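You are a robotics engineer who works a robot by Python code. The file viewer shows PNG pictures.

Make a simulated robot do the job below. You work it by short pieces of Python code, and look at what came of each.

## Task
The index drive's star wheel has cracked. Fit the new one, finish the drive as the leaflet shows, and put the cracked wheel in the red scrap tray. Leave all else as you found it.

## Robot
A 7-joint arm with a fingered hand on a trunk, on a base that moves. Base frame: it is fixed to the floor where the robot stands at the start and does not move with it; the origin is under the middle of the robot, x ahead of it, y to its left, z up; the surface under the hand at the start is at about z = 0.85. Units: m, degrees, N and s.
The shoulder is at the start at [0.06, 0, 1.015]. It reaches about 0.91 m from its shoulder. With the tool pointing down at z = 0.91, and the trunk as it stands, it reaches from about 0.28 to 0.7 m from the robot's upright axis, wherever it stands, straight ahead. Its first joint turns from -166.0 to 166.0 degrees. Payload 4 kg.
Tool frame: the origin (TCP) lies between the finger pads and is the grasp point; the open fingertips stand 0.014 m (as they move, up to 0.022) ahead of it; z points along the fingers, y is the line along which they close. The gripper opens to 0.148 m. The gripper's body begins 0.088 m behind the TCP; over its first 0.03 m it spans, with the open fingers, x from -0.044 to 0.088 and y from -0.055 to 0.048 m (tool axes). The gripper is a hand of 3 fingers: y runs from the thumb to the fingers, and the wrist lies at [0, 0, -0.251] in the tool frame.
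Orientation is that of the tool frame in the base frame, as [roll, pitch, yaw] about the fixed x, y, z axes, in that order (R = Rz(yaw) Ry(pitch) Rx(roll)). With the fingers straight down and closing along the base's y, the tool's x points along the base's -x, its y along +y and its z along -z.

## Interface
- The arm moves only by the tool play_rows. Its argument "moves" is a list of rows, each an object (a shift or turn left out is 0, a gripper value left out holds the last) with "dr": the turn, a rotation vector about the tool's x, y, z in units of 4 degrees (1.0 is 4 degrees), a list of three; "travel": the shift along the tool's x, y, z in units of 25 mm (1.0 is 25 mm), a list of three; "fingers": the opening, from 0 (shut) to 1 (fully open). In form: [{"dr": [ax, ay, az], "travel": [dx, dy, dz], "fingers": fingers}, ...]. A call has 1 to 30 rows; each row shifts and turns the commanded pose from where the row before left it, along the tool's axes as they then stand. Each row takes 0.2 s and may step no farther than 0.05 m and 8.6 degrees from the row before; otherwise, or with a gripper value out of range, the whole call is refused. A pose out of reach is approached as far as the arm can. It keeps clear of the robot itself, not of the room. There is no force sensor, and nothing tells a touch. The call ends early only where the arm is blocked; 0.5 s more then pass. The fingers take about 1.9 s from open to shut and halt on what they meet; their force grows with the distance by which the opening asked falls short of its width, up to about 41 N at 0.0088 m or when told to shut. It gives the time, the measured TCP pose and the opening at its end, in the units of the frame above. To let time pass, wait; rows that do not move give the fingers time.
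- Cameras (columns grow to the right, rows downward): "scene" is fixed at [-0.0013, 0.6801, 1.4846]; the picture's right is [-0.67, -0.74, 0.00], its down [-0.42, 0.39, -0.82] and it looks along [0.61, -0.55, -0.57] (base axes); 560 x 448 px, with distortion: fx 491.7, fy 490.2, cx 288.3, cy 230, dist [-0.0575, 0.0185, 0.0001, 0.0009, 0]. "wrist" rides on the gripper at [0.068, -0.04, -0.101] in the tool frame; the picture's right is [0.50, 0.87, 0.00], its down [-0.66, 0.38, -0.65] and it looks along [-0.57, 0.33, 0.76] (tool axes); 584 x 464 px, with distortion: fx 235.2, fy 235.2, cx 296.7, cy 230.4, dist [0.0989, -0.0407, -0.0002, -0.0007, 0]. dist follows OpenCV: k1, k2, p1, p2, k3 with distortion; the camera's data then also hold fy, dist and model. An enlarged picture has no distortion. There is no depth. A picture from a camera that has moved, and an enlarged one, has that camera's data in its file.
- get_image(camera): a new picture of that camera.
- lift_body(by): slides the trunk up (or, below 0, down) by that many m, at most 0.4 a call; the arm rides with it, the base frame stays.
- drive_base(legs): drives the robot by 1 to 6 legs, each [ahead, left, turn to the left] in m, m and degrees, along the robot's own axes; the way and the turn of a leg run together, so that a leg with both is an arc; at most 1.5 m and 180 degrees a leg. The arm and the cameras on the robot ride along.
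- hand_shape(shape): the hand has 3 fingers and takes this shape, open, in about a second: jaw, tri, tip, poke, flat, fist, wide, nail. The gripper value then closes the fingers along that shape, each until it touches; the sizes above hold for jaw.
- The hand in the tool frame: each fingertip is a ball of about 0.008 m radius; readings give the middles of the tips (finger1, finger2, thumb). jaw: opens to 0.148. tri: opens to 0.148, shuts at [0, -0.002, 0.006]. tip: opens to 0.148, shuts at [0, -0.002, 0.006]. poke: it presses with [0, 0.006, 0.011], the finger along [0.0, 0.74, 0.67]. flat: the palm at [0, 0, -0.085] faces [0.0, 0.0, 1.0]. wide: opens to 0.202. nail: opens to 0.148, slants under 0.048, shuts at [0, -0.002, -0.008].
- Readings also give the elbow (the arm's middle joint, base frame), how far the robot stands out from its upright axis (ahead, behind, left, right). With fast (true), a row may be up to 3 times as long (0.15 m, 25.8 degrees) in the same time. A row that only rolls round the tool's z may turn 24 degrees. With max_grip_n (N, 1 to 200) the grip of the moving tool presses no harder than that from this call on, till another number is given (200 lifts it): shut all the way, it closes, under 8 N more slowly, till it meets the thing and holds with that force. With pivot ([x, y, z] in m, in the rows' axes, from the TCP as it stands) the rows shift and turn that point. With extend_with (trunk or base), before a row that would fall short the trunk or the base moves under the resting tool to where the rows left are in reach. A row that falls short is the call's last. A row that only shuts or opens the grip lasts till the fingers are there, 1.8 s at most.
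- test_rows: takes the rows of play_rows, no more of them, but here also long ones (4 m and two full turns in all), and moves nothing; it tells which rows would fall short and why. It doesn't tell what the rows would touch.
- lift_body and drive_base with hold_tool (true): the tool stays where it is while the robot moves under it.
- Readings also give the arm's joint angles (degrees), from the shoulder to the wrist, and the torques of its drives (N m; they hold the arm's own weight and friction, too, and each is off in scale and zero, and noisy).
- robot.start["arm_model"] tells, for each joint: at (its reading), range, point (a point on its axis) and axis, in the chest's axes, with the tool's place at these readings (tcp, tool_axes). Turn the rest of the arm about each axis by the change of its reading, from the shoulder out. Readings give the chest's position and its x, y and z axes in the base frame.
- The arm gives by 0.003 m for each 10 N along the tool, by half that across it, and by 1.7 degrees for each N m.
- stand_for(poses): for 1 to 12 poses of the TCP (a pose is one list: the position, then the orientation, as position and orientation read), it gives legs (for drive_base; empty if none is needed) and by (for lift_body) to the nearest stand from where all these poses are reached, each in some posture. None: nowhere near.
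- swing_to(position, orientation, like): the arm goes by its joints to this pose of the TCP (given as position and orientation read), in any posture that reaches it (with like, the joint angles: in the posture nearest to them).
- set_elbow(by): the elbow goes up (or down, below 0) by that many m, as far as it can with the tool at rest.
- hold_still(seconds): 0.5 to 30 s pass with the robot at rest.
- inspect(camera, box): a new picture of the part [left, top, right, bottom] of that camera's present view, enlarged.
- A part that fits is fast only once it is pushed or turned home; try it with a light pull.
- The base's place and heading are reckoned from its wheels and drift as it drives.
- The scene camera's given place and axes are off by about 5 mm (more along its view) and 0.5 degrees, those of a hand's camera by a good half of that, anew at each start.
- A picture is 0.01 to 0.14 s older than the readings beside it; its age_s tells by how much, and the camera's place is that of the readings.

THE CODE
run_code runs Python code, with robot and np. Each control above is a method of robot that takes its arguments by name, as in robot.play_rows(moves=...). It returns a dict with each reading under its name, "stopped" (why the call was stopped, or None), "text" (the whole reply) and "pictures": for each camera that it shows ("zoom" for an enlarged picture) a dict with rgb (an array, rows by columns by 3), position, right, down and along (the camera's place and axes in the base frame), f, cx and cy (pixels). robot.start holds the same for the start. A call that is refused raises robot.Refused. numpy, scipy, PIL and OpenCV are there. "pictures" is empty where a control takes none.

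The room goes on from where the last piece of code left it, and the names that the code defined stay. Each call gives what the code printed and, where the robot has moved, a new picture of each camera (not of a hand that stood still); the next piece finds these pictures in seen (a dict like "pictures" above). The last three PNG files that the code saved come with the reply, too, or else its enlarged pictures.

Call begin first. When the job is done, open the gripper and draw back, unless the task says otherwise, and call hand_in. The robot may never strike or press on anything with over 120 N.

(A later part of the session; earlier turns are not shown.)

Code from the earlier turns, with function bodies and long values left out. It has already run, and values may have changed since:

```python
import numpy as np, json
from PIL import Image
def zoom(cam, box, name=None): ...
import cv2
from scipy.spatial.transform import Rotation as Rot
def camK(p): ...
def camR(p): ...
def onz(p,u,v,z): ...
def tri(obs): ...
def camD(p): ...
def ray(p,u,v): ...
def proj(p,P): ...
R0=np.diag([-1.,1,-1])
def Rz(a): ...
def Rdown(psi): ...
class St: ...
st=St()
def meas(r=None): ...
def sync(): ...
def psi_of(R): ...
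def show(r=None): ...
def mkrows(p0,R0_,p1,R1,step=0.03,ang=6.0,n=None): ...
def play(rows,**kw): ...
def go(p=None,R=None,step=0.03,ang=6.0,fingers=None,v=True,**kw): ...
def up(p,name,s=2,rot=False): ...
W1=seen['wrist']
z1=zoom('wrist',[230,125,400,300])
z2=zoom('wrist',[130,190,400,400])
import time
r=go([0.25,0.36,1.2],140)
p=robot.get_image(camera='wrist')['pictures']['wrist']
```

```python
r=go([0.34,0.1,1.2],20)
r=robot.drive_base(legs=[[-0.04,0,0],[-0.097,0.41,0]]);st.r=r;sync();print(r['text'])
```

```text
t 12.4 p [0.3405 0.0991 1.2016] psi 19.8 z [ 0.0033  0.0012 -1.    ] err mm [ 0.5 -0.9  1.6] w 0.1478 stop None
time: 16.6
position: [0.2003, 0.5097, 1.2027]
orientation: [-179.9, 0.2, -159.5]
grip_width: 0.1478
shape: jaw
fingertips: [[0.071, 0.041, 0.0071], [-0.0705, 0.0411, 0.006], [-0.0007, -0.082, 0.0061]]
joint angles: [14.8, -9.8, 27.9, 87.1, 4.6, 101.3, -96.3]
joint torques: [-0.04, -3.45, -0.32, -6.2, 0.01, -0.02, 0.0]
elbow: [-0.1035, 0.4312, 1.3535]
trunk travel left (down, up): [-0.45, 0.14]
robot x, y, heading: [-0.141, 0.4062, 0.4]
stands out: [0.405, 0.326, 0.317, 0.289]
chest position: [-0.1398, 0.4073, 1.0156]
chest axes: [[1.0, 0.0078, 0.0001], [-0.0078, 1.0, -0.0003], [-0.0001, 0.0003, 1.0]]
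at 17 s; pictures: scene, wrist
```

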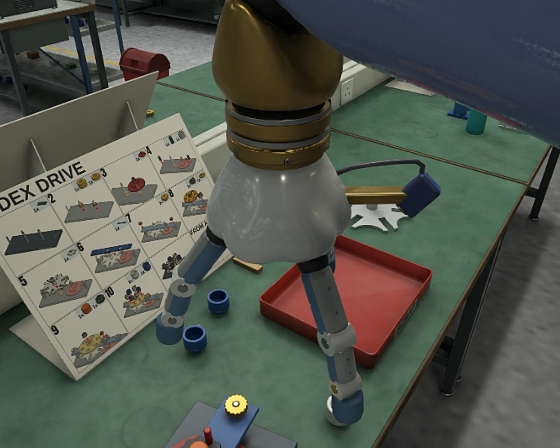

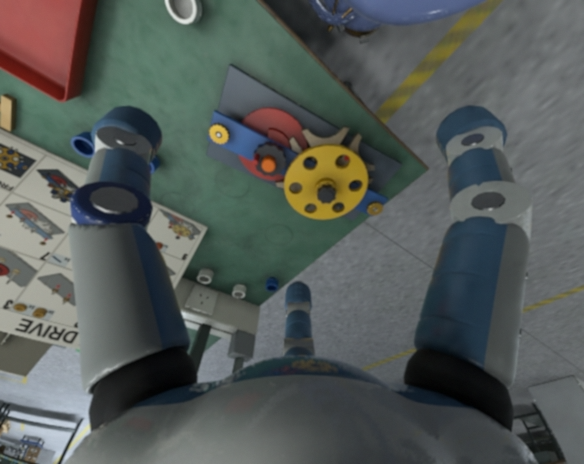

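```python
go([0.24,0.58,1.10],0)
ims=[]
for i in range(6):
    go(st.p+[0,0,0.01],v=False); go(st.p-[0,0,0.01])
    p=zoom('wrist',[240,110,380,220]); ims.append(p)
    print('   ',p['position'],p['along'],st.r['joint angles'],st.r['chest position'])
g=[cv2.cvtColor(p['rgb'],cv2.COLOR_RGB2GRAY).astype(np.float32) for p in ims]
for k in g[1:]: print(cv2.phaseCorrelate(g[0],k))
print(ims[0]['f'])
up(ims[0],'a.png',2,True)
```

```text
t 18.1 p [0.2408 0.5787 1.0968] psi -0.1 z [-0.     -0.0035 -1.    ] err mm [ 0.8 -1.3 -3.2] w 0.1478 stop None
t 19.3 p [0.2392 0.5794 1.0994] psi 0.0 z [ 0.     -0.0035 -1.    ] err mm [-0.8 -0.6 -0.6] w 0.1478 stop None
    [0.1697 0.5418 1.1995] [ 0.5667  0.3233 -0.7579] [9.7, 0.3, 38.0, 96.4, -0.3, 83.5, -61.2] [-0.1397, 0.407, 1.0156]
t 20.3 p [0.2397 0.5784 1.0985] psi 0.0 z [ 0.     -0.0035 -1.    ] err mm [-0.3 -1.6 -1.5] w 0.1478 stop None
    [0.17   0.5397 1.1984] [ 0.5666  0.3247 -0.7574] [9.8, 0.0, 37.6, 96.8, -0.1, 83.3, -61.6] [-0.1396, 0.4069, 1.0156]
t 21.6 p [0.2399 0.58   1.0975] psi -0.1 z [-0.     -0.0017 -1.    ] err mm [-0.1  0.  -2.5] w 0.1478 stop None
    [0.1718 0.541  1.1975] [ 0.567   0.325  -0.7569] [9.5, 0.4, 37.7, 96.7, -0.4, 83.1, -61.2] [-0.1396, 0.407, 1.0156]
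t 22.8 p [0.2408 0.581  1.0991] psi -0.1 z [-0.     -0.0035 -1.    ] err mm [ 0.8  1.  -0.9] w 0.1478 stop None
    [0.1717 0.5414 1.1995] [ 0.5661  0.3244 -0.7578] [9.3, 0.4, 37.6, 96.5, -0.4, 83.2, -61.1] [-0.1396, 0.407, 1.0156]
t 23.9 p [0.2404 0.5802 1.0999] psi 0.0 z [ 0.     -0.0017 -1.    ] err mm [ 0.4  0.2 -0.1] w 0.1478 stop None
    [0.1715 0.5402 1.1992] [ 0.5672  0.3238 -0.7571] [9.3, 0.3, 37.3, 96.4, -0.3, 83.4, -61.4] [-0.1396, 0.407, 1.0156]
t 25.3 p [0.2391 0.5788 1.0991] psi 0.0 z [ 0.     -0.0035 -1.    ] err mm [-0.9 -1.2 -0.9] w 0.1478 stop None
    [0.1702 0.5403 1.1996] [ 0.5671  0.3242 -0.7571] [9.2, 0.0, 37.1, 96.6, -0.2, 83.4, -61.6] [-0.1396, 0.407, 1.0156]
((4.848630952320036, 5.532440390891509), 0.8192554513083564)
((3.3332112677085206, 0.7579239865340242), 0.6993466620180342)
((0.7425774009917632, 0.03774571667065629), 0.8395673724280464)
((4.467376543523983, -0.6920230404271877), 0.9064701680077447)
((5.418709112349575, 3.5127060621687463), 0.771908324347602)
990.5
at 25 s; pictures: scene, wrist, a.png
```

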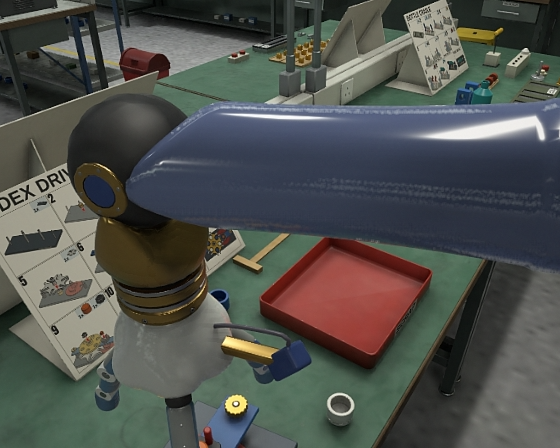

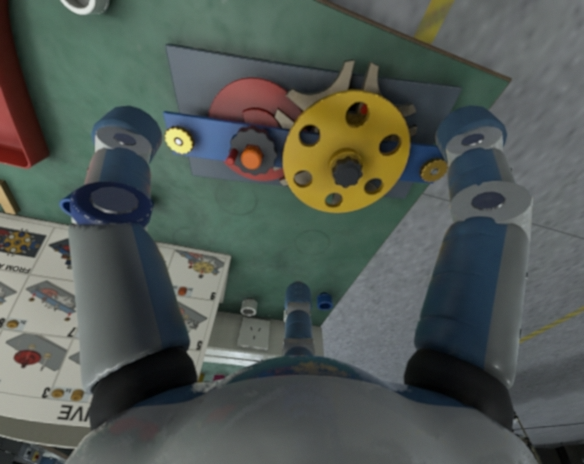

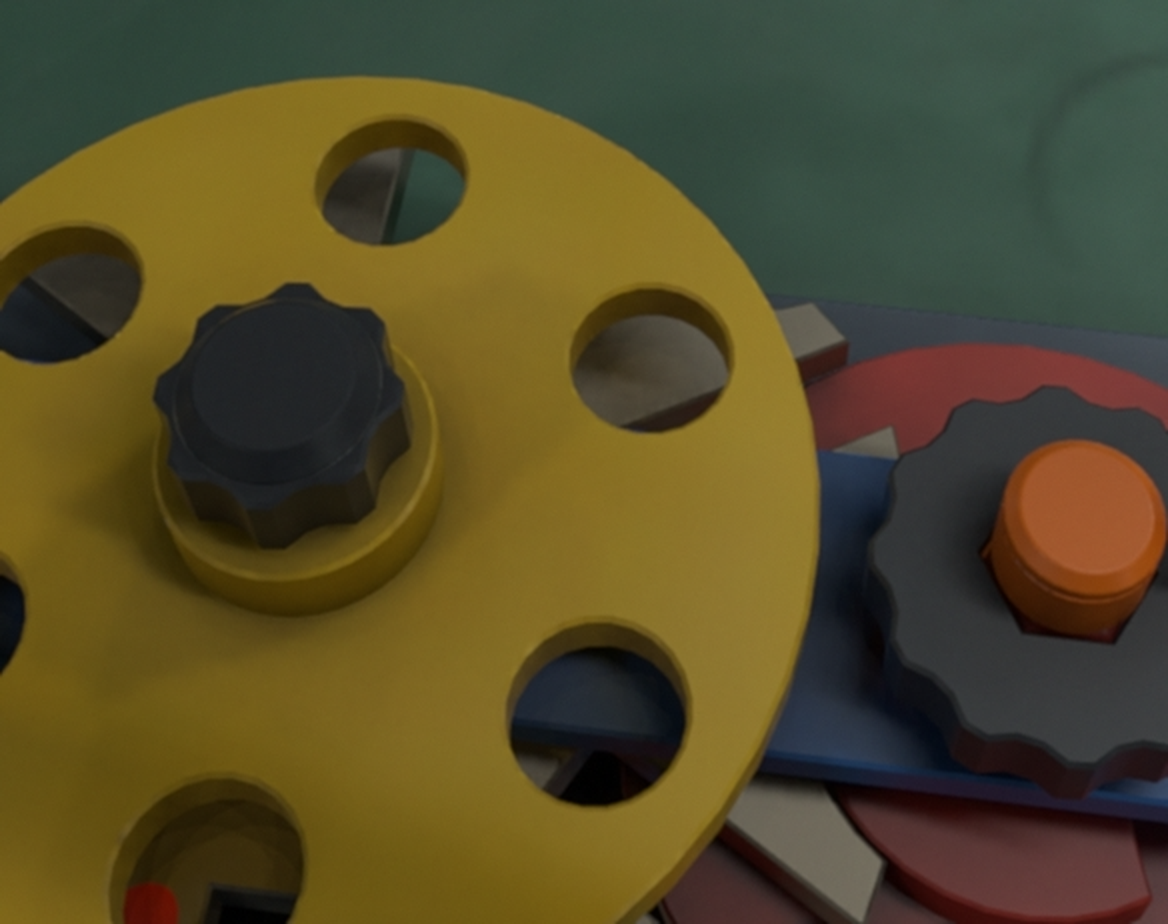

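```python
import pickle,os
F0,CX0,CY0=235.2,296.7,230.4
def cam_now():
    return robot.get_image(camera='wrist')['pictures']['wrist']
def big(pts=None,s=4,box=None,margin=8,base=None):
    """stitched undistorted wrist picture around world pts"""
    w=base or cam_now()
    if box is None:
        uv=proj(w,pts); box=[uv[:,0].min()-margin,uv[:,1].min()-margin,uv[:,0].max()+margin,uv[:,1].max()+margin]
    l,t,r_,b=max(0,box[0]),max(0,box[1]),min(584,box[2]),min(464,box[3])
    tw,th=584/s,464/s
    nx=max(1,int(np.ceil((r_-l-tw)/(tw*0.88)))+1); ny=max(1,int(np.ceil((b-t-th)/(th*0.88)))+1)
    xs=np.linspace(l,r_-tw,nx) if nx>1 else [np.clip((l+r_-tw)/2,0,584-tw)]
    ys=np.linspace(t,b-th,ny) if ny>1 else [np.clip((t+b-th)/2,0,464-th)]
    tiles=[zoom('wrist',[int(round(x)),int(round(y)),min(584,int(round(x+tw))),min(464,int(round(y+th)))]) for x in xs for y in ys]
    f=F0*s
    ex=np.array([[(-q['cx'])/q['f'],(-q['cy'])/q['f'],(q['rgb'].shape[1]-1-q['cx'])/q['f'],(q['rgb'].shape[0]-1-q['cy'])/q['f']] for q in tiles])
    x0,y0,x1,y1=ex[:,0].min(),ex[:,1].min(),ex[:,2].max(),ex[:,3].max()
    Wd,Hd=int((x1-x0)*f)+1,int((y1-y0)*f)+1; cx,cy=-x0*f,-y0*f
    acc=np.zeros((Hd,Wd,3),np.float32);wt=np.zeros((Hd,Wd),np.float32)
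    for q in tiles:
        k=f/q['f'];M=np.array([[k,0,cx-k*q['cx']],[0,k,cy-k*q['cy']]])
        h_,w_=q['rgb'].shape[:2]
        m=np.minimum.outer(np.minimum(np.arange(h_),np.arange(h_)[::-1]),np.minimum(np.arange(w_),np.arange(w_)[::-1])).astype(np.float32)+0.01
        m=cv2.warpAffine(m,M,(Wd,Hd));acc+=cv2.warpAffine(q['rgb'].astype(np.float32),M,(Wd,Hd),flags=cv2.INTER_CUBIC,borderMode=cv2.BORDER_REPLICATE)*m[...,None];wt+=m
    rgb=np.clip(acc/np.maximum(wt,1e-6)[...,None],0,255).astype(np.uint8)
    q=tiles[0]; pm,Rm=meas()
    return dict(rgb=rgb,f=f,cx=cx,cy=cy,position=np.array(q['position']),right=np.array(q['right']),down=np.array(q['down']),along=np.array(q['along']),pm=pm,Rm=Rm,pc=st.p.copy(),Rc=st.R.copy(),tips=np.array(st.r['fingertips']))
DC=np.array([0.285,0.60,0.90])
box3=[[0.37,0.44,0.86],[0.25,0.40,0.86],[0.43,0.48,0.86],[0.13,0.73,0.86],[0.28,0.79,0.9],[0.21,0.75,0.93],[0.35,0.46,0.93]]
views=[]
t0=time.time()
for psi,z,off in [(0,1.10,0.05),(-45,1.10,0.05),(-90,1.11,0.03),(50,1.10,0.05),(100,1.10,0.04),(150,1.10,0.04),(200,1.10,0.04)]:
    a=np.radians(psi+30); P=DC-off*np.array([np.cos(a),np.sin(a),0]);P[2]=z
    go(P,psi,ang=8); robot.hold_still(seconds=0.5)
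    views.append(big(box3,s=3))
    print(views[-1]['rgb'].shape,time.time()-t0)
for i,n in zip((0,3,5),'abc'): Image.fromarray(views[i]['rgb']).save(n+'.png')
```

```text
t 25.9 p [0.2406 0.5753 1.0987] psi -0.1 z [-0.     -0.0017 -1.    ] err mm [-1.1  0.3 -1.3] w 0.1478 stop None
(610, 941, 3) 14.874322414398193
t 28.0 p [0.2372 0.6136 1.0999] psi -45.2 z [-0.0025 -0.0025 -1.    ] err mm [ 0.5  0.7 -0.1] w 0.1478 stop None
(695, 924, 3) 30.24385404586792
t 30.0 p [0.2706 0.6261 1.1091] psi -90.5 z [-0.007  -0.0017 -1.    ] err mm [ 0.6  0.1 -0.9] w 0.1478 stop None
(718, 616, 3) 45.81555104255676
t 34.5 p [0.2765 0.5496 1.0983] psi 50.3 z [-0.0029  0.0047 -1.    ] err mm [ 0.2 -1.2 -1.7] w 0.1478 stop None
(758, 773, 3) 62.82005739212036
t 37.0 p [0.3116 0.5691 1.0983] psi 100.0 z [-0.002   0.0014 -1.    ] err mm [ 0.9 -0.3 -1.7] w 0.1478 stop None
(755, 707, 3) 79.55596232414246
t 39.3 p [0.3251 0.597  1.0983] psi 149.7 z [ 0.0026  0.0045 -1.    ] err mm [ 0.1 -3.  -1.7] w 0.1478 stop None
(664, 905, 3) 95.41902136802673
t 40.4 p [0.3229 0.6016 1.0987] psi 153.4 z [ 0.0023  0.0047 -1.    ] err mm [ 12.2 -29.   -1.3] w 0.1478 stop None
(651, 919, 3) 109.5267539024353
at 41 s; pictures: scene, wrist, a.png, b.png, c.png
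```

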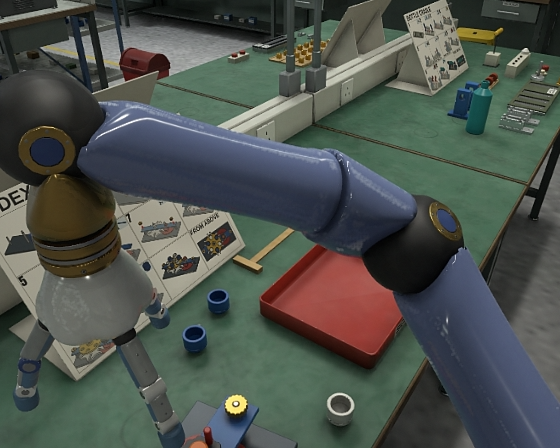

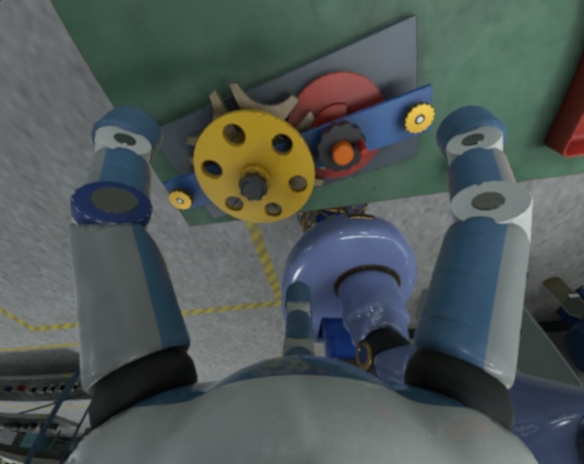

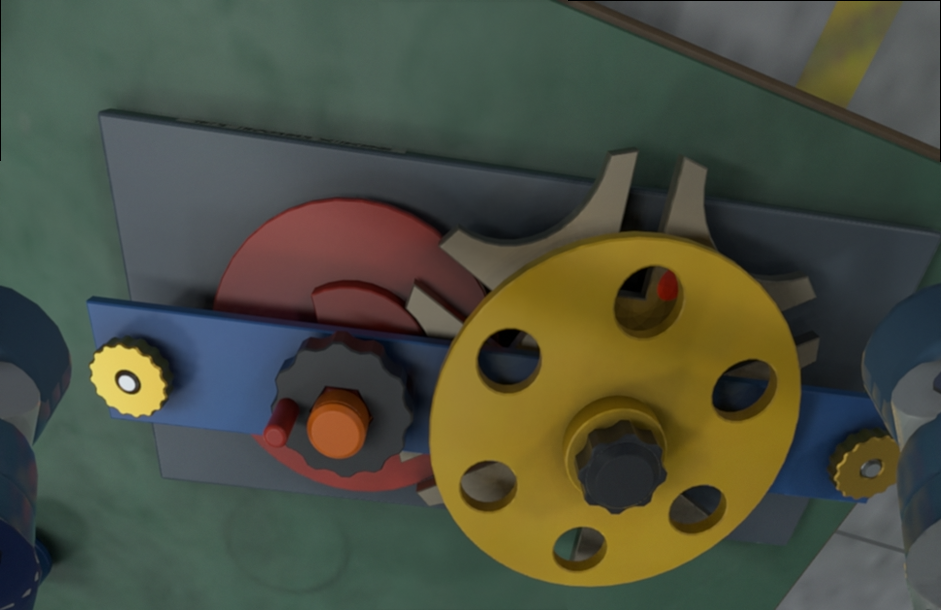

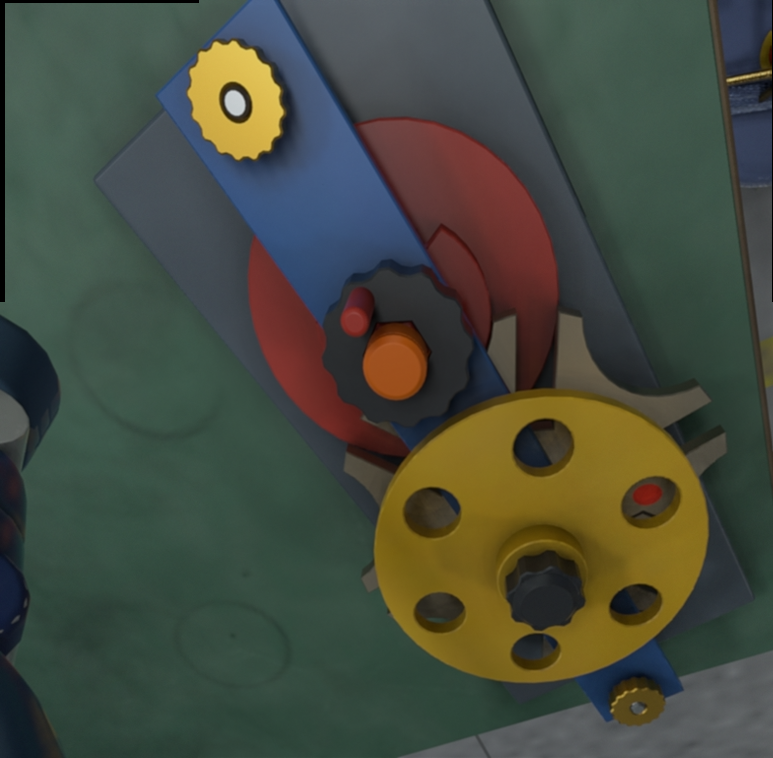

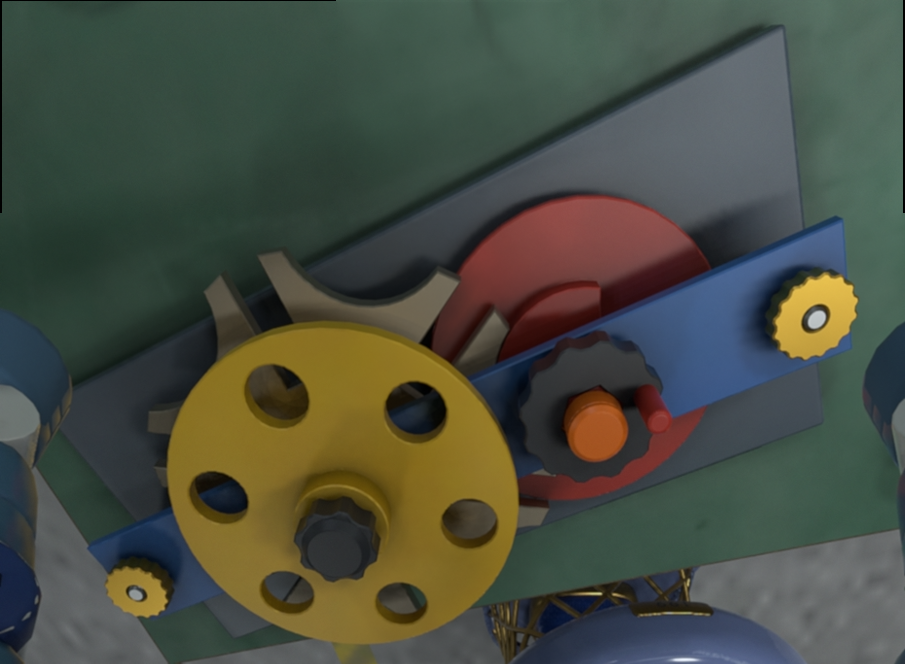

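```python
print(st.r['text'])
views=views[:6]
sync()
go(st.p,60,ang=8); go([0.27,0.58,1.11],-30,ang=8)
print(st.r['text'])
for i,n in zip((1,2,4),'abc'): Image.fromarray(views[i]['rgb']).save(n+'.png')
```

```text
time: 40.4
position: [0.3229, 0.6016, 1.0987]
orientation: [-179.7, 0.0, -26.6]
grip_width: 0.1478
shape: jaw
fingertips: [[0.071, 0.041, 0.0071], [-0.0705, 0.0411, 0.006], [-0.0007, -0.082, 0.0061]]
joint angles: [20.5, 60.0, 112.8, 78.3, -62.2, 115.2, -172.5]
joint torques: [-0.59, -13.35, 5.74, -2.56, 0.03, 0.01, 0.01]
elbow: [0.1967, 0.3416, 1.1973]
out of reach, approached as far as the arm can: row 1 (row 1: joint 6, 7 at its end (1 is at the shoulder); short by 0.002 m and 4.0 degrees)
joints allow a turn about the tool's z of: [360.0, 0.0]
trunk travel left (down, up): [-0.45, 0.14]
robot x, y, heading: [-0.141, 0.406, 0.4]
stands out: [0.573, 0.326, 0.316, 0.289]
chest position: [-0.1399, 0.4063, 1.0144]
chest axes: [[1.0, 0.0078, 0.0], [-0.0078, 1.0, 0.0], [0.0, 0.0, 1.0]]
t 43.8 p [0.3225 0.6018 1.0984] psi 60.0 z [-0.0002 -0.0039 -1.    ] err mm [-0.4  0.2 -0.3] w 0.1478 stop None
t 46.7 p [0.2705 0.5794 1.1075] psi -30.1 z [ 0.0006 -0.0024 -1.    ] err mm [ 0.5 -0.6 -2.5] w 0.1478 stop None
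time: 46.7
position: [0.2705, 0.5794, 1.1075]
orientation: [-179.9, 0.1, 149.9]
grip_width: 0.1478
shape: jaw
fingertips: [[0.071, 0.041, 0.0071], [-0.0705, 0.0411, 0.006], [-0.0007, -0.082, 0.0061]]
joint angles: [36.8, 13.4, 74.6, 89.4, -13.0, 87.0, -21.4]
joint torques: [-0.5, -5.01, 1.84, -6.63, 0.02, 0.09, -0.04]
elbow: [0.0106, 0.3831, 1.3379]
joints allow a turn about the tool's z of: [200.0, -190.0]
trunk travel left (down, up): [-0.45, 0.14]
robot x, y, heading: [-0.1409, 0.406, 0.4]
stands out: [0.503, 0.326, 0.316, 0.289]
chest position: [-0.1389, 0.4063, 1.015]
chest axes: [[1.0, 0.0078, -0.0002], [-0.0078, 1.0, -0.0001], [0.0002, 0.0001, 1.0]]
at 47 s; pictures: scene, wrist, a.png, b.png, c.png
```

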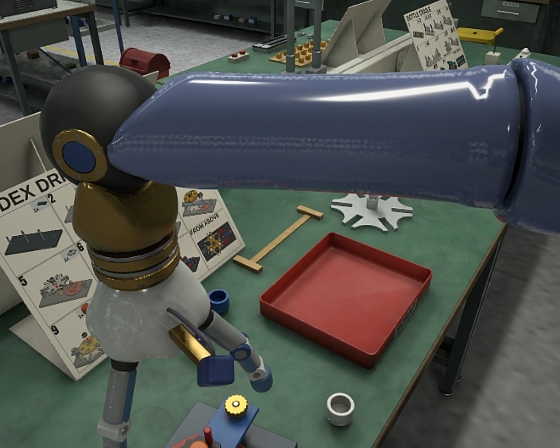

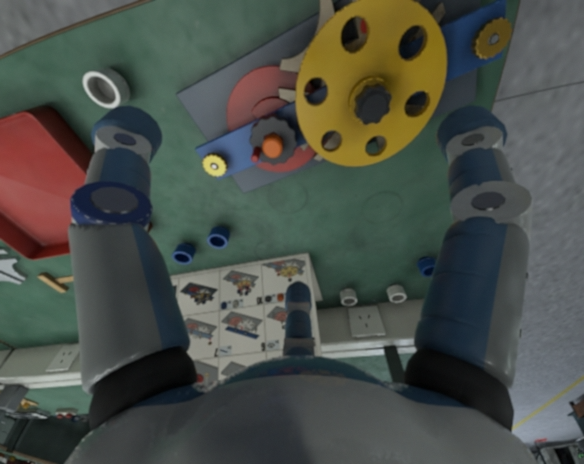

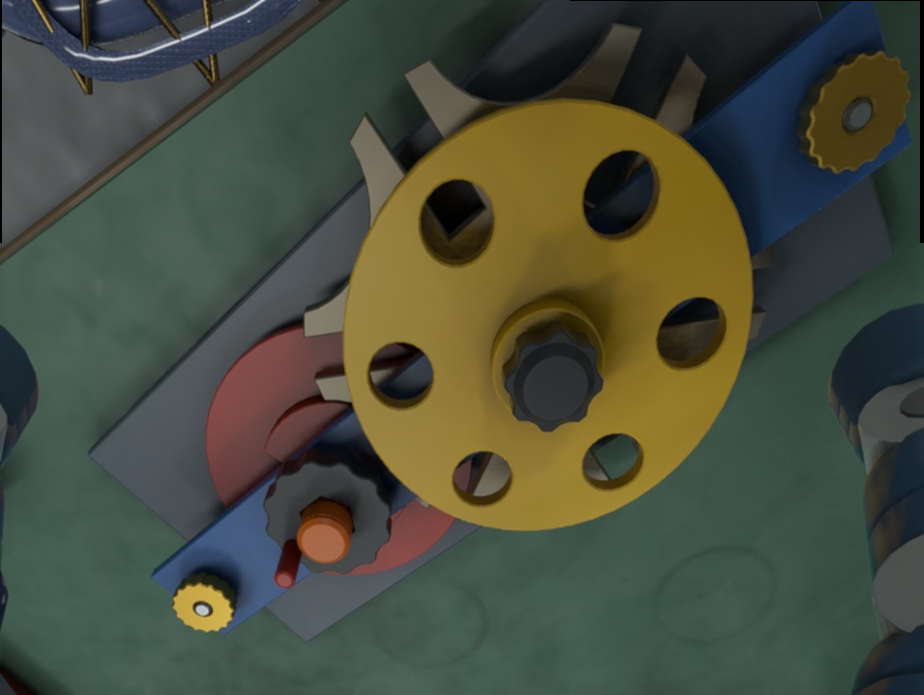

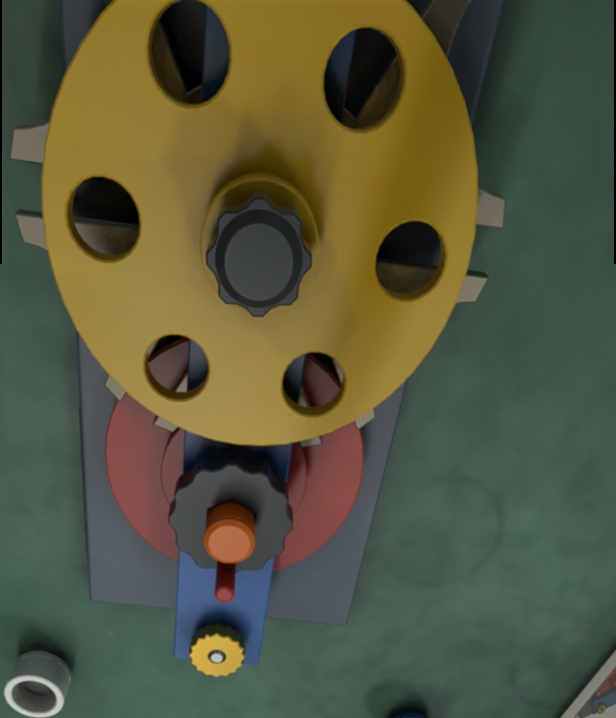

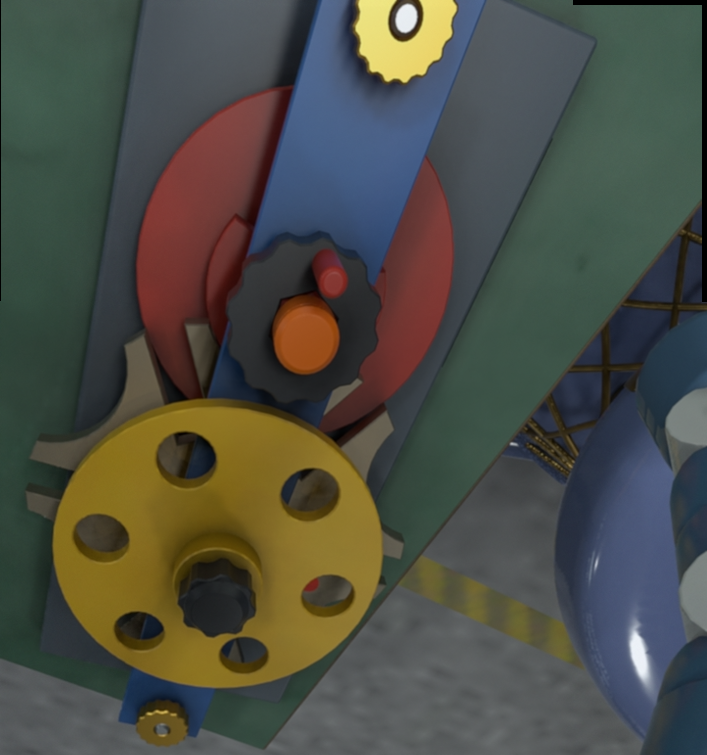

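```python
def short(r=None):
    r=r or st.r
    return [l for l in r['text'].split('\n') if 'out of reach' in l or 'short' in l or 'block' in l]
def go(p=None,R=None,step=0.03,ang=8.0,fingers=None,v=True,**kw):
    p=st.p.copy() if p is None else np.array(p,float)
    R=st.R if R is None else (Rdown(R) if np.isscalar(R) else R)
    rows=mkrows(st.p,st.R,p,R,step,ang)
    if fingers is not None:
        for q in rows: q['fingers']=float(fingers)
    r=play(rows,**kw); st.p,st.R=p,R
    if v: show()
    if r['stopped'] or short(r):
        print('SHORT/STOP',short(r),r['stopped']); sync(); st.bad=True
    else: st.bad=False
    return r
def play(rows,**kw):
    for i in range(0,len(rows),30):
        r=robot.play_rows(moves=rows[i:i+30],**kw); st.r=r
        if r['stopped'] or short(r): return r
    return r
CAMT=np.array([0.068,-0.04,-0.101])
def tilted(psi,tilt):
    # tilt>0 turns the camera's view towards straight down
    R=Rdown(psi); ax=R@np.array([0.5,0.866,0])
    return Rot.from_rotvec(ax*np.radians(tilt)).as_matrix()@R
for psi,tilt in [(0,30),(-60,30)]:
    R=tilted(psi,tilt); look=R@np.array([-0.57,0.33,0.76]); print(look)
    look2=R@(np.array([-0.57,0.33,0.76])-0.25*np.array([-0.66,0.38,-0.65]))
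    P=DC-look2/np.linalg.norm(look2)*0.32-R@CAMT; print(P)
    go(P,R); robot.hold_still(seconds=0.5)
    views.append(big(box3,s=3))
for i,n in zip((6,7),'abc'): Image.fromarray(views[i]['rgb']).save(n+'.png')
```

```text
[ 0.1645  0.0959 -0.9875]
[0.3152 0.6178 1.0926]
t 48.2 p [0.304  0.6104 1.095 ] psi -5.3 z [-0.3541 -0.1711 -0.9194] err mm [-11.2  -7.4   2.4] w 0.1478 stop None
SHORT/STOP ['out of reach, approached as far as the arm can: row 5 (row 5: joint 6 at its end (1 is at the shoulder); short by 0.005 m and 3.0 degrees)'] None
[ 0.1653 -0.0945 -0.9875]
[0.3155 0.5828 1.0926]
t 50.5 p [0.3168 0.5787 1.0937] psi -56.9 z [-0.4288  0.2527 -0.8673] err mm [ 1.3 -4.1  1.1] w 0.1478 stop None
at 51 s; pictures: scene, wrist, a.png, b.png
```

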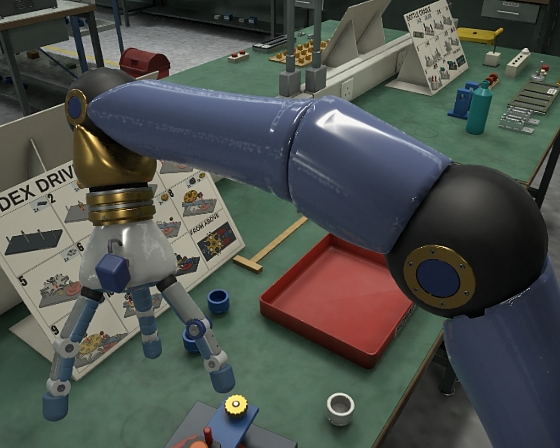

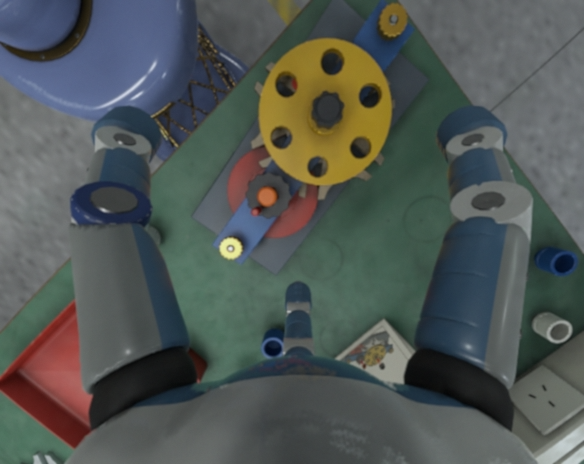

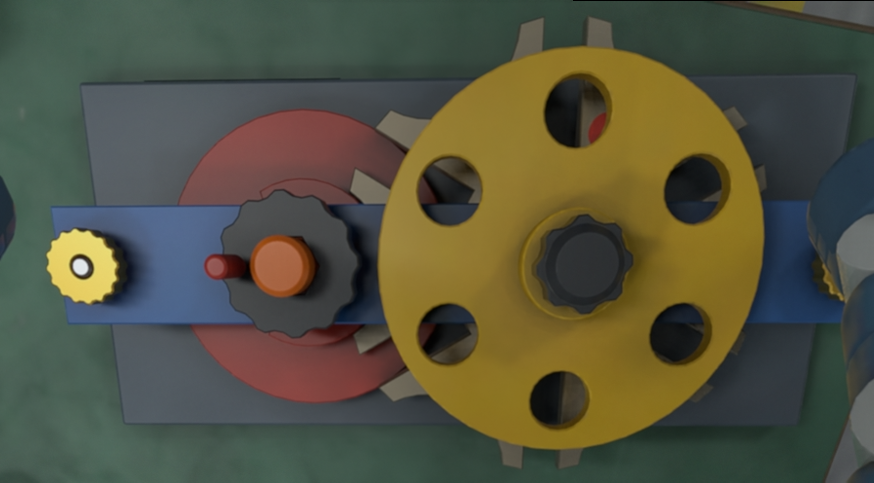

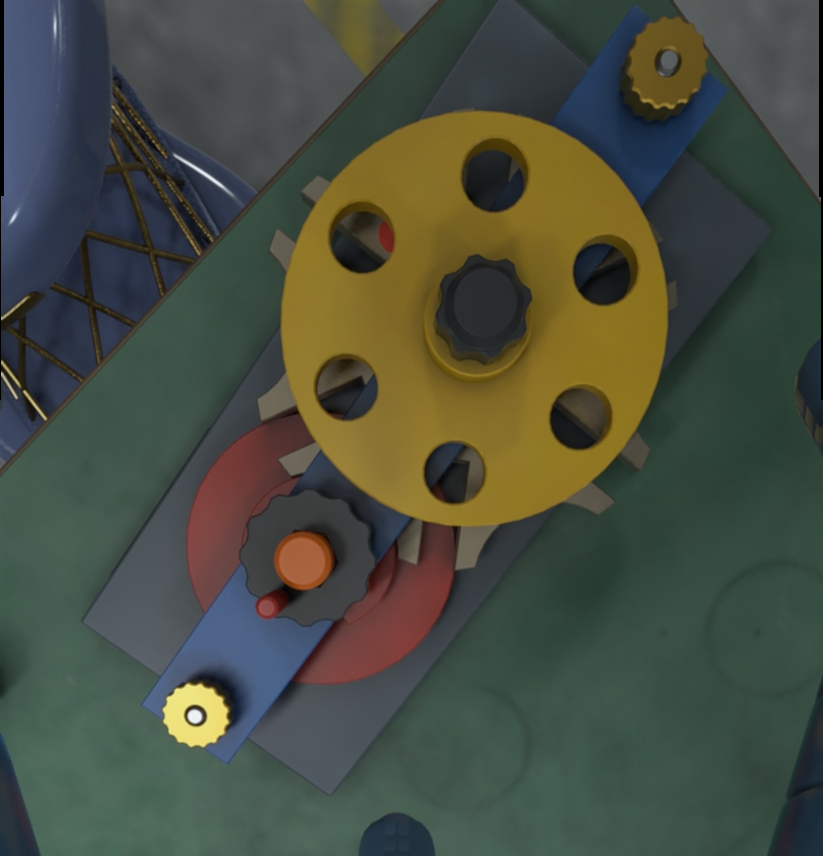

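```python
from scipy.optimize import least_squares
go([0.27,0.58,1.11],-30)
obs=[
dict(N1=(127.5,382.5),N2=(872,468),O=(335,428),K=(620,473),H=(274,436),P1=(99,115),P2=(162,476),P4=(784,545),B1=(87,303),hA=(509,361),hB=(649,301),hC=(744,390),hD=(697,509),hE=(580,549),hF=(488,486)),
dict(N1=(203,609),N2=(858,115),O=(323,541),K=(555,386),H=(284,579),P1=(89,454),P2=(306,641),P4=(892,250),B1=(152,575),B4=(911,143),hA=(401,375),hB=(456,223),hC=(621,195),hD=(692,333),hE=(613,461),hF=(482,478)),
dict(N1=(217,657),O=(229,540),K=(259,260),H=(224,594),P1=(90,599),P2=(347,624),B1=(175,658),B2=(258,665),hA=(177,367),hB=(104,219),hC=(189,53),hD=(363,80),hE=(410,260),hF=(313,383)),
dict(N1=(235,102),N2=(639,708),O=(395,368),K=(547,600),H=(354,321),P2=(93,180),P3=(753,598),B2=(156,96),B3=(684,689),B4=(607,722),hA=(543,447),hB=(651,501),hC=(635,604),hD=(536,651),hE=(440,612),hF=(432,512)),
dict(N1=(406,18),N2=(162,730),O=(306,342),K=(215,606),H=(333,283),P1=(597,42),B4=(119,721),hA=(310,494),hB=(328,595),hC=(244,655),hD=(140,631),hE=(101,538),hF=(186,460)),
dict(N1=(816,318),N2=(136,594),O=(596,431),K=(335,548),H=(659,421),P2=(784,28),P1=(822,422),B2=(843,221),B1=(851,348),B4=(88,548),hA=(469,523),hB=(401,602),hC=(287,592),hD=(219,497),hE=(277,396),hF=(415,411)),
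dict(N1=(80,267),O=(278,266),K=(588,265),H=(215,266),P1=(80,85),P2=(123,423),P3=(856,75),P4=(799,425),B1=(51,208),B2=(68,324),hA=(449,191),hB=(578,110),hC=(697,189),hD=(681,334),hE=(559,400),hF=(447,334)),
dict(N1=(195,716),N2=(669,61),O=(302,561),K=(485,301),H=(266,607),P1=(82,621),P2=(330,795),P4=(771,230),B1=(141,705),B2=(227,764),B3=(635,6),B4=(727,86),hA=(346,387),hB=(362,237),hC=(495,175),hD=(605,270),hE=(581,417),hF=(455,472))]
# nominal hand-eye from the first view
v=views[0]; RC0=v['Rm'].T@camR(v); TC0=v['Rm'].T@(v['position']-v['pm']); print(RC0,TC0)
RCs=np.mean([v['Rm'].T@camR(v) for v in views],0); u_,s_,vt=np.linalg.svd(RCs); RC0=u_@vt
TC0=np.mean([v['Rm'].T@(v['position']-v['pm']) for v in views],0); print(RC0,TC0)
names=sorted({k for o in obs for k in o})
P0={n:tri([(v,*o[n]) for v,o in zip(views,obs) if n in o]) for n in names}
def campose(p,R,he):
    return p+R@(TC0+he[:3]), R@Rot.from_rotvec(he[3:6]).as_matrix()@RC0
def pj(v,c,Rc,P,fs=1):
    q=(np.atleast_2d(P)-c)@Rc; return np.c_[v['f']*fs*q[:,0]/q[:,2]+v['cx'],v['f']*fs*q[:,1]/q[:,2]+v['cy']]
def res(x):
    he=x[:6];d=x[6:6+6*len(views)].reshape(-1,6);P=dict(zip(names,x[6+6*len(views):].reshape(-1,3)))
    out=[he[:3]/0.003,he[3:]/np.radians(0.4)]
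    for v,o,dd in zip(views,obs,d):
        p=v['pm']+dd[:3];R=Rot.from_rotvec(dd[3:]).as_matrix()@v['Rm']
        c,Rc=campose(p,R,he)
        out+= [dd[:3]/0.0006,dd[3:]/np.radians(0.12),(pj(v,c,Rc,np.array([P[n] for n in o]))-np.array(list(o.values()))).ravel()/0.8]
    return np.concatenate(out)
x0=np.r_[np.zeros(6+6*len(views)),np.concatenate([P0[n][0] for n in names])]
s=least_squares(res,x0,loss='soft_l1',x_scale=1e-3);x=s.x
HE=x[:6].copy();print('HE mm',HE[:3]*1e3,'deg',np.degrees(HE[3:]),'cost',s.cost,len(s.fun))
cov=np.linalg.inv(s.jac.T@s.jac);print(np.sqrt(np.diag(cov))[:6])
D=x[6:6+6*len(views)].reshape(-1,6);print(np.c_[D[:,:3]*1e3,np.degrees(D[:,3:])])
PT=dict(zip(names,x[6+6*len(views):].reshape(-1,3)))
for n in names: print(n,PT[n],P0[n][0])
```

```text
t 52.7 p [0.2714 0.5774 1.1124] psi -30.0 z [ 0.0067 -0.0059 -1.    ] err mm [ 1.4 -2.6  2.4] w 0.1478 stop None
[[ 0.5005 -0.6543 -0.5667]
 [ 0.8657  0.3794  0.3265]
 [ 0.0014 -0.6542  0.7564]] [ 0.0692 -0.0407 -0.1006]
[[ 0.5005 -0.6551 -0.566 ]
 [ 0.8657  0.3785  0.3275]
 [-0.0003 -0.6539  0.7566]] [ 0.0682 -0.0402 -0.0999]
HE mm [-1.5289  0.9648 -0.2656] deg [ 0.0703 -0.2967  0.3859] cost 75.21015691941253 302
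[0.0013 0.001  0.0027 0.0015 0.0016 0.0057]
[[ 0.0729 -0.3973  0.7025 -0.1033  0.0316 -0.0126]
 [-0.4379 -0.4177 -0.0026 -0.0045 -0.1121  0.0512]
 [ 0.8221  0.6416 -0.1368  0.0526 -0.0972  0.2158]
 [-0.0772  0.3096 -0.1419 -0.0391  0.0537 -0.2487]
 [-0.4025 -1.0761  0.0709  0.107   0.045  -0.0254]
 [-0.2283  0.7228  0.6219  0.0308  0.0299 -0.0339]
 [ 0.519  -0.8491 -0.3318 -0.2204 -0.0173 -0.1154]
 [ 0.0284  0.99   -0.5222  0.0939  0.0103  0.1972]]
B1 [0.3135 0.451  0.9158] [0.3143 0.4485 0.9071]
B2 [0.3556 0.4688 0.9162] [0.3574 0.4663 0.907 ]
B3 [0.1842 0.7595 0.9144] [0.1761 0.77   0.8999]
B4 [0.2265 0.7765 0.9163] [0.2221 0.7822 0.9066]
H [0.3043 0.5319 0.9618] [0.3039 0.5312 0.955 ]
K [0.255  0.6499 0.9625] [0.2525 0.6519 0.9555]
N1 [0.3285 0.4745 0.9308] [0.3291 0.4724 0.9227]
N2 [0.2116 0.7527 0.9312] [0.2071 0.7575 0.9228]
O [0.2964 0.5509 0.9522] [0.2956 0.5506 0.9448]
P1 [0.2646 0.4281 0.8683] [0.2639 0.4243 0.8582]
P2 [0.406  0.4873 0.8684] [0.4096 0.486  0.8569]
P3 [0.1341 0.74   0.8683] [0.125  0.7461 0.8553]
P4 [0.2755 0.8006 0.8664] [0.2723 0.8073 0.8593]
hA [0.2483 0.5975 0.9322] [0.2461 0.598  0.9247]
hB [0.2062 0.6293 0.9321] [0.2027 0.6305 0.9245]
hC [0.213  0.6817 0.9325] [0.2094 0.6842 0.925 ]
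hD [0.2615 0.7019 0.9327] [0.259  0.7053 0.9251]
hE [0.3035 0.6701 0.9324] [0.3022 0.6729 0.9247]
hF [0.2969 0.6179 0.9322] [0.2958 0.6193 0.9245]
at 53 s; pictures: scene, wrist
```

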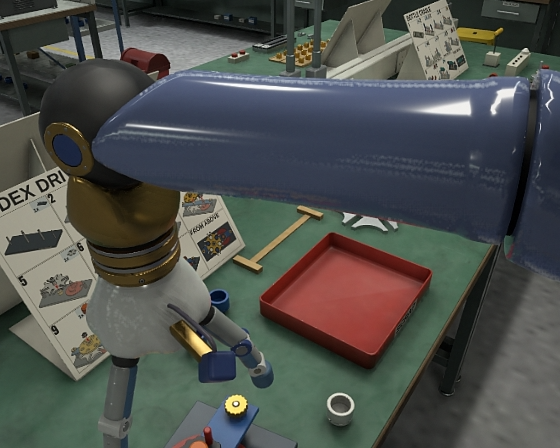

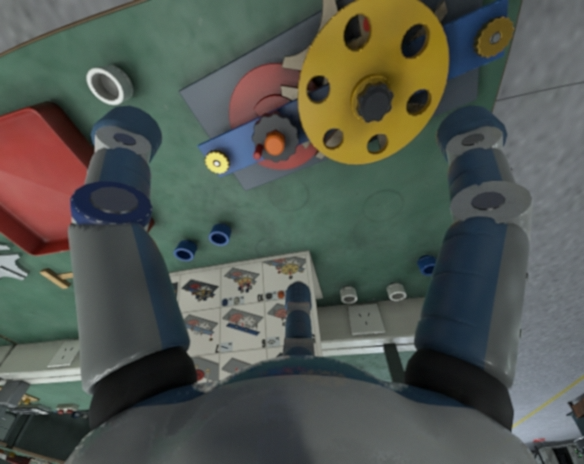

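```python
from scipy.ndimage import map_coordinates
def circ(c,r,n=60,a0=0,a1=360,R=None):
    a=np.radians(np.linspace(a0,a1,n,endpoint=False)+ (a1-a0)/n/2)
    P=np.c_[np.cos(a),np.sin(a),0*a]*r;T=np.c_[-np.sin(a),np.cos(a),0*a]
    if R is not None: P=P@R.T;T=T@R.T
    return P+np.array(c),T
def seg(a,b,n=20,m=0.03):
    a=np.array(a,float);b=np.array(b,float);t=np.linspace(m,1-m,n)[:,None]
    return a+(b-a)*t,np.tile((b-a)/np.linalg.norm(b-a),(n,1))
def cat(L): return np.vstack([l[0] for l in L]),np.vstack([l[1] for l in L])
def xf(PT_,R,t): return PT_[0]@R.T+t,PT_[1]@R.T
def prep(v):
    if 'fl' not in v:
        v['fl']=cv2.GaussianBlur(np.sqrt(v['rgb'].astype(np.float32)+4)*16,(0,0),1.0)
        v['ok']=cv2.erode((v['rgb'].max(2)>0).astype(np.uint8),np.ones((7,7),np.uint8))
    return v['fl']
def search(v,uv,nr,k,thr=2.0):
    im=prep(v);s=np.arange(-k-1,k+1.01,0.5);tg=np.c_[-nr[:,1],nr[:,0]]
    prof=0
    for o in(-1.5,0,1.5):
        X=uv[:,None,:]+nr[:,None,:]*s[None,:,None]+tg[:,None,:]*o
        prof=prof+np.stack([map_coordinates(im[...,c],[X[...,1],X[...,0]],order=1,mode='nearest') for c in range(3)],-1)/3
    g=np.linalg.norm(prof[:,2:]-prof[:,:-2],axis=-1);ss=s[1:-1]
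    pk=np.zeros_like(g);pk[:,1:-1]=np.where((g[:,1:-1]>=g[:,2:])&(g[:,1:-1]>=g[:,:-2]),g[:,1:-1],0)
    i=np.clip(np.argmax(pk*np.exp(-ss**2/(2*(0.7*k)**2)),1),1,len(ss)-2);j=np.arange(len(uv))
    a,b,c=g[j,i-1],g[j,i],g[j,i+1];den=a-2*b+c
    off=ss[i]+0.5*np.where(np.abs(den)>1e-6,0.5*(a-c)/np.where(np.abs(den)>1e-6,den,1),0)
    H_,W_=im.shape[:2];ins=(uv[:,0]>3)&(uv[:,0]<W_-4)&(uv[:,1]>3)&(uv[:,1]<H_-4)
    ok=ins&(pk[j,i]>thr)
    ok[ins]&=v['ok'][uv[ins,1].astype(int),uv[ins,0].astype(int)]>0
    return off,ok
def efit(F,x0,prior=None,ks=(8,5,3,2),sig=0.7,thr=2.0,verbose=True,xs=1e-3):
    """F(x)-> list of (view,c,Rc,P,T)"""
    x=np.array(x0,float)
    for k in ks:
        tg=[]
        for v,c,Rc,P,T in F(x):
            uv=pj(v,c,Rc,P);d=pj(v,c,Rc,P+T*1e-4)-uv;d/=np.linalg.norm(d,axis=1)[:,None]+1e-12;nr=np.c_[-d[:,1],d[:,0]]
            off,ok=search(v,uv,nr,k,thr);tg.append((uv+nr*off[:,None],nr,ok))
        def rs(x):
            o=[(((pj(v,c,Rc,P)-q)*nr).sum(1))[ok]/sig for (v,c,Rc,P,T),(q,nr,ok) in zip(F(x),tg)]
            o=np.concatenate(o);sc=max(1,k/3); o=np.sign(o)*sc*np.sqrt(np.log1p((o/sc)**2))
            return o if prior is None else np.r_[o,prior(x)]
        s=least_squares(rs,x,x_scale=xs,max_nfev=15,diff_step=None);x=s.x
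    n=sum(t[2].sum() for t in tg);N=sum(len(t[2]) for t in tg)
    sd=np.sqrt(np.diag(np.linalg.pinv(s.jac.T@s.jac)))
    if verbose: print('edges %d/%d, med |r| %.2f px'%(n,N,np.median(np.abs(s.fun[:n]))*sig))
    efit.sd=sd
    return x
def overlay(items,name,s=1,crop=None,rot=False,col=(0,255,255),gain=1.0):
    v=items[0][0];im=np.clip(v['rgb']*float(gain),0,255).astype(np.uint8)
    o=np.zeros(2)
    if crop is not None:
        crop=[int(max(0,q)) for q in crop];im=im[crop[1]:crop[3],crop[0]:crop[2]];o=np.array(crop[:2])
    im=cv2.resize(im,None,fx=s,fy=s,interpolation=cv2.INTER_CUBIC)
    for it in items:
        v,c,Rc,P=it[:4]
        for q in (pj(v,c,Rc,P)-o+0.5)*s-0.5:
            if np.all(np.abs(q)<1e4): cv2.circle(im,(int(round(q[0]*16)),int(round(q[1]*16))),16,col,-1,cv2.LINE_AA,4)
    im=Image.fromarray(im)
    (im.rotate(180) if rot else im).save(name)
for P,psi in [([0.16,0.50,1.13],0),([0.27,0.50,1.20],0),([0.17,0.63,1.06],-10),([0.23,0.57,1.03],-5)]:
    go(P,psi); robot.hold_still(seconds=0.5)
    views.append(big(box3,s=3))
```

```text
t 54.1 p [0.1623 0.497  1.1311] psi 0.3 z [ 0.0035 -0.0035 -1.    ] err mm [ 2.3 -3.   1.1] w 0.1478 stop None
t 56.0 p [0.2698 0.5004 1.2027] psi 0.1 z [ 0.    -0.007 -1.   ] err mm [-0.2  0.4  2.7] w 0.1478 stop None
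t 58.5 p [0.1685 0.629  1.0616] psi -10.1 z [ 0.0005 -0.0072 -1.    ] err mm [-1.5 -1.   1.6] w 0.1478 stop None
t 60.1 p [0.2289 0.5687 1.0332] psi -5.0 z [-0.0038 -0.0032 -1.    ] err mm [-1.1 -1.3  3.2] w 0.1478 stop None
at 61 s; pictures: scene, wrist, 140_zoom.png, 141_zoom.png, 142_zoom.png
```

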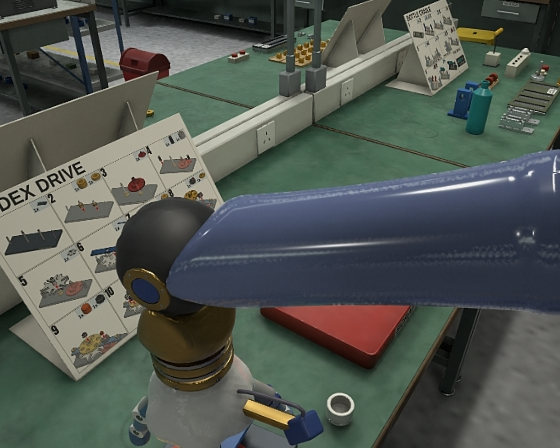

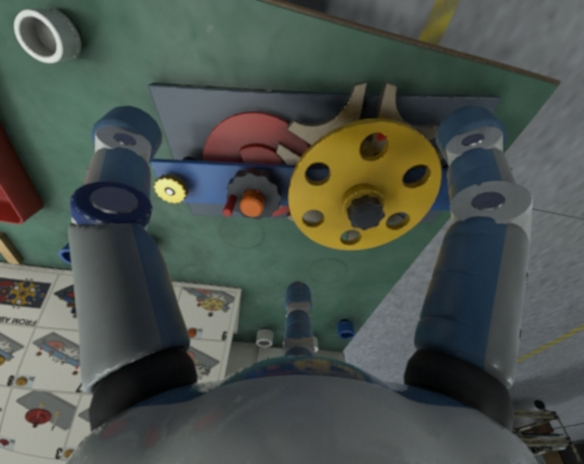

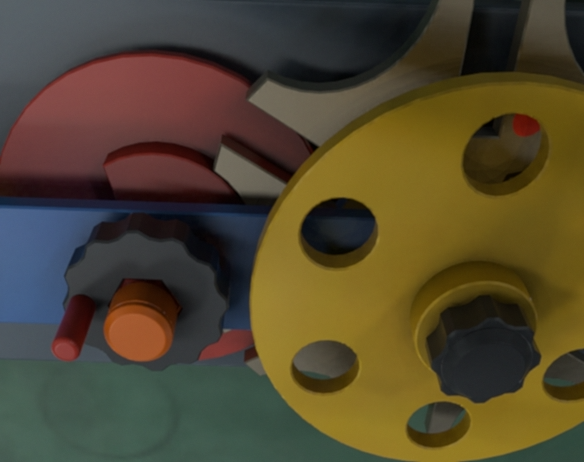

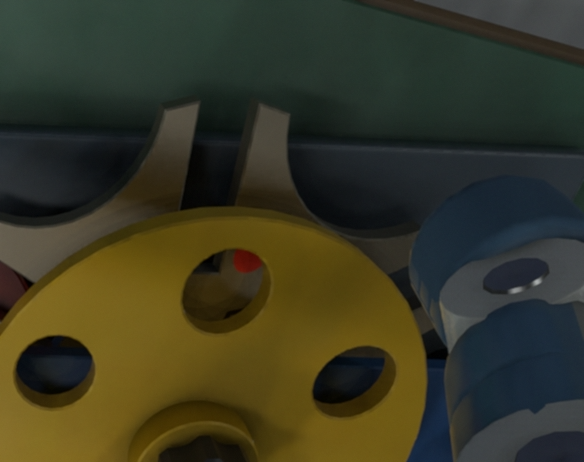

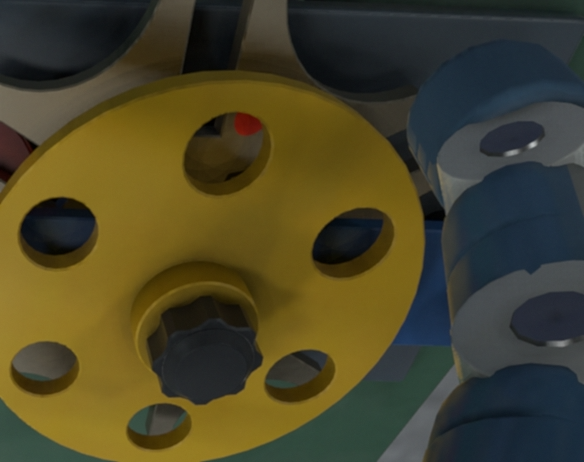

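```python
# drive model; frame: origin on star axis at plate top, x towards the driver
gn=['ox','oy','oz','th','xp1','xp2','wp','xb1','xb2','wb','zb','zd','Rd','rh','Rh','ah','xO','zO','rO','xN1','xN2','zN','rN','Rr','zr','yb']
g0=dict(ox=0.255,oy=0.6499,oz=0.868,th=np.radians(-67.2),xp1=0.2082,xp2=-0.13,wp=0.0767,xb1=0.206,xb2=-0.1285,wb=0.0229,zb=0.048,zd=0.0643,Rd=0.0715,rh=0.0115,Rh=0.053,ah=np.radians(-30),xO=0.1073,zO=0.084,rO=0.0085,xN1=0.1902,xN2=-0.1116,zN=0.063,rN=0.0028,Rr=0.063,zr=0.013,yb=0)
def drive_curves(g):
    L=[]
    xp1,xp2,wp=g['xp1'],g['xp2'],g['wp']
    L+=[seg([xp1,-wp,0],[xp1,wp,0],16),seg([xp2,-wp,0],[xp2,wp,0],16),seg([xp1,-wp,0],[0.08,-wp,0],16),seg([xp1,wp,0],[0.08,wp,0],16),seg([xp2,wp,0],[-0.08,wp,0],8),seg([xp2,-wp,0],[-0.08,-wp,0],8)]
    xb1,xb2,wb,zb,yb=g['xb1'],g['xb2'],g['wb'],g['zb'],g['yb']
    for sg in(-1,1): L+=[seg([xb1,yb+sg*wb,zb],[0.14,yb+sg*wb,zb],10),seg([xb2,yb+sg*wb,zb],[-0.08,yb+sg*wb,zb],8)]
    L+=[circ([0,0,g['zd']],g['Rd'],60)]
    for i in range(6):
        a=g['ah']+i*np.pi/3;L.append(circ([g['Rh']*np.cos(a),g['Rh']*np.sin(a),g['zd']],g['rh'],20))
    L+=[circ([g['xN1'],0,g['zN']],g['rN'],10),circ([g['xN2'],0,g['zN']],g['rN'],10)]
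    L+=[circ([g['xO'],0,g['zr']],g['Rr'],14,30,100),circ([g['xO'],0,g['zr']],g['Rr'],14,-100,-30)]
    return xf(cat(L),Rz(np.degrees(g['th'])),np.array([g['ox'],g['oy'],g['oz']]))
C0=drive_curves(g0)
def vcam(v,dd,he): return campose(v['pm']+dd[:3],Rot.from_rotvec(dd[3:6]).as_matrix()@v['Rm'],he)
Dv=[]
for i,v in enumerate(views):
    d0=D[i] if i<len(D) else np.zeros(6)
    d=efit(lambda d:[(v,*vcam(v,d,HE),*C0)],d0,lambda d:np.r_[d[:3]/0.001,d[3:]/0.003],ks=(10,6,4,3));Dv.append(d)
    print(i,d[:3]*1e3,np.degrees(d[3:]))
for i,n in zip((0,9,11),'abc'): overlay([(views[i],*vcam(views[i],Dv[i],HE),*C0)],n+'.png')
```

```text
edges 303/344, med |r| 0.67 px
0 [ 0.2062  1.9508 -0.0308] [-0.5745  0.0105 -0.0755]
edges 294/344, med |r| 0.71 px
1 [ 0.248   1.6216 -1.8998] [-0.4278 -0.1079  0.0458]
edges 239/344, med |r| 0.70 px
2 [-0.5311  2.5936 -2.6706] [-0.3608 -0.5236  0.3025]
edges 313/344, med |r| 0.71 px
3 [-0.089   2.0832 -1.2022] [-0.3621  0.0676 -0.2279]
edges 305/344, med |r| 0.74 px
4 [-1.262   0.9538 -2.0731] [-0.2009  0.0599  0.0205]
edges 305/344, med |r| 0.65 px
5 [-0.3265  0.8712 -0.4562] [-0.0934  0.0676 -0.0421]
edges 296/344, med |r| 0.67 px
6 [-0.4752  0.3884 -0.9272] [-0.4473 -0.2951 -0.0138]
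edges 318/344, med |r| 0.69 px
7 [-0.898   3.2543 -1.9602] [-0.3115 -0.2     0.2923]
edges 318/344, med |r| 0.70 px
8 [ 0.4455  3.297  -1.9961] [-0.289   0.0794 -0.1416]
edges 300/344, med |r| 0.61 px
9 [ 0.6648  3.7444 -4.1141] [-0.1702  0.0342  0.059 ]
edges 270/344, med |r| 0.83 px
10 [ 2.3017  1.5121 -0.3512] [-0.1698 -0.0125 -0.2309]
edges 255/344, med |r| 0.81 px
11 [0.729  2.3642 1.2003] [-0.3985 -0.2444 -0.1233]
at 61 s; pictures: a.png, b.png, c.png
```

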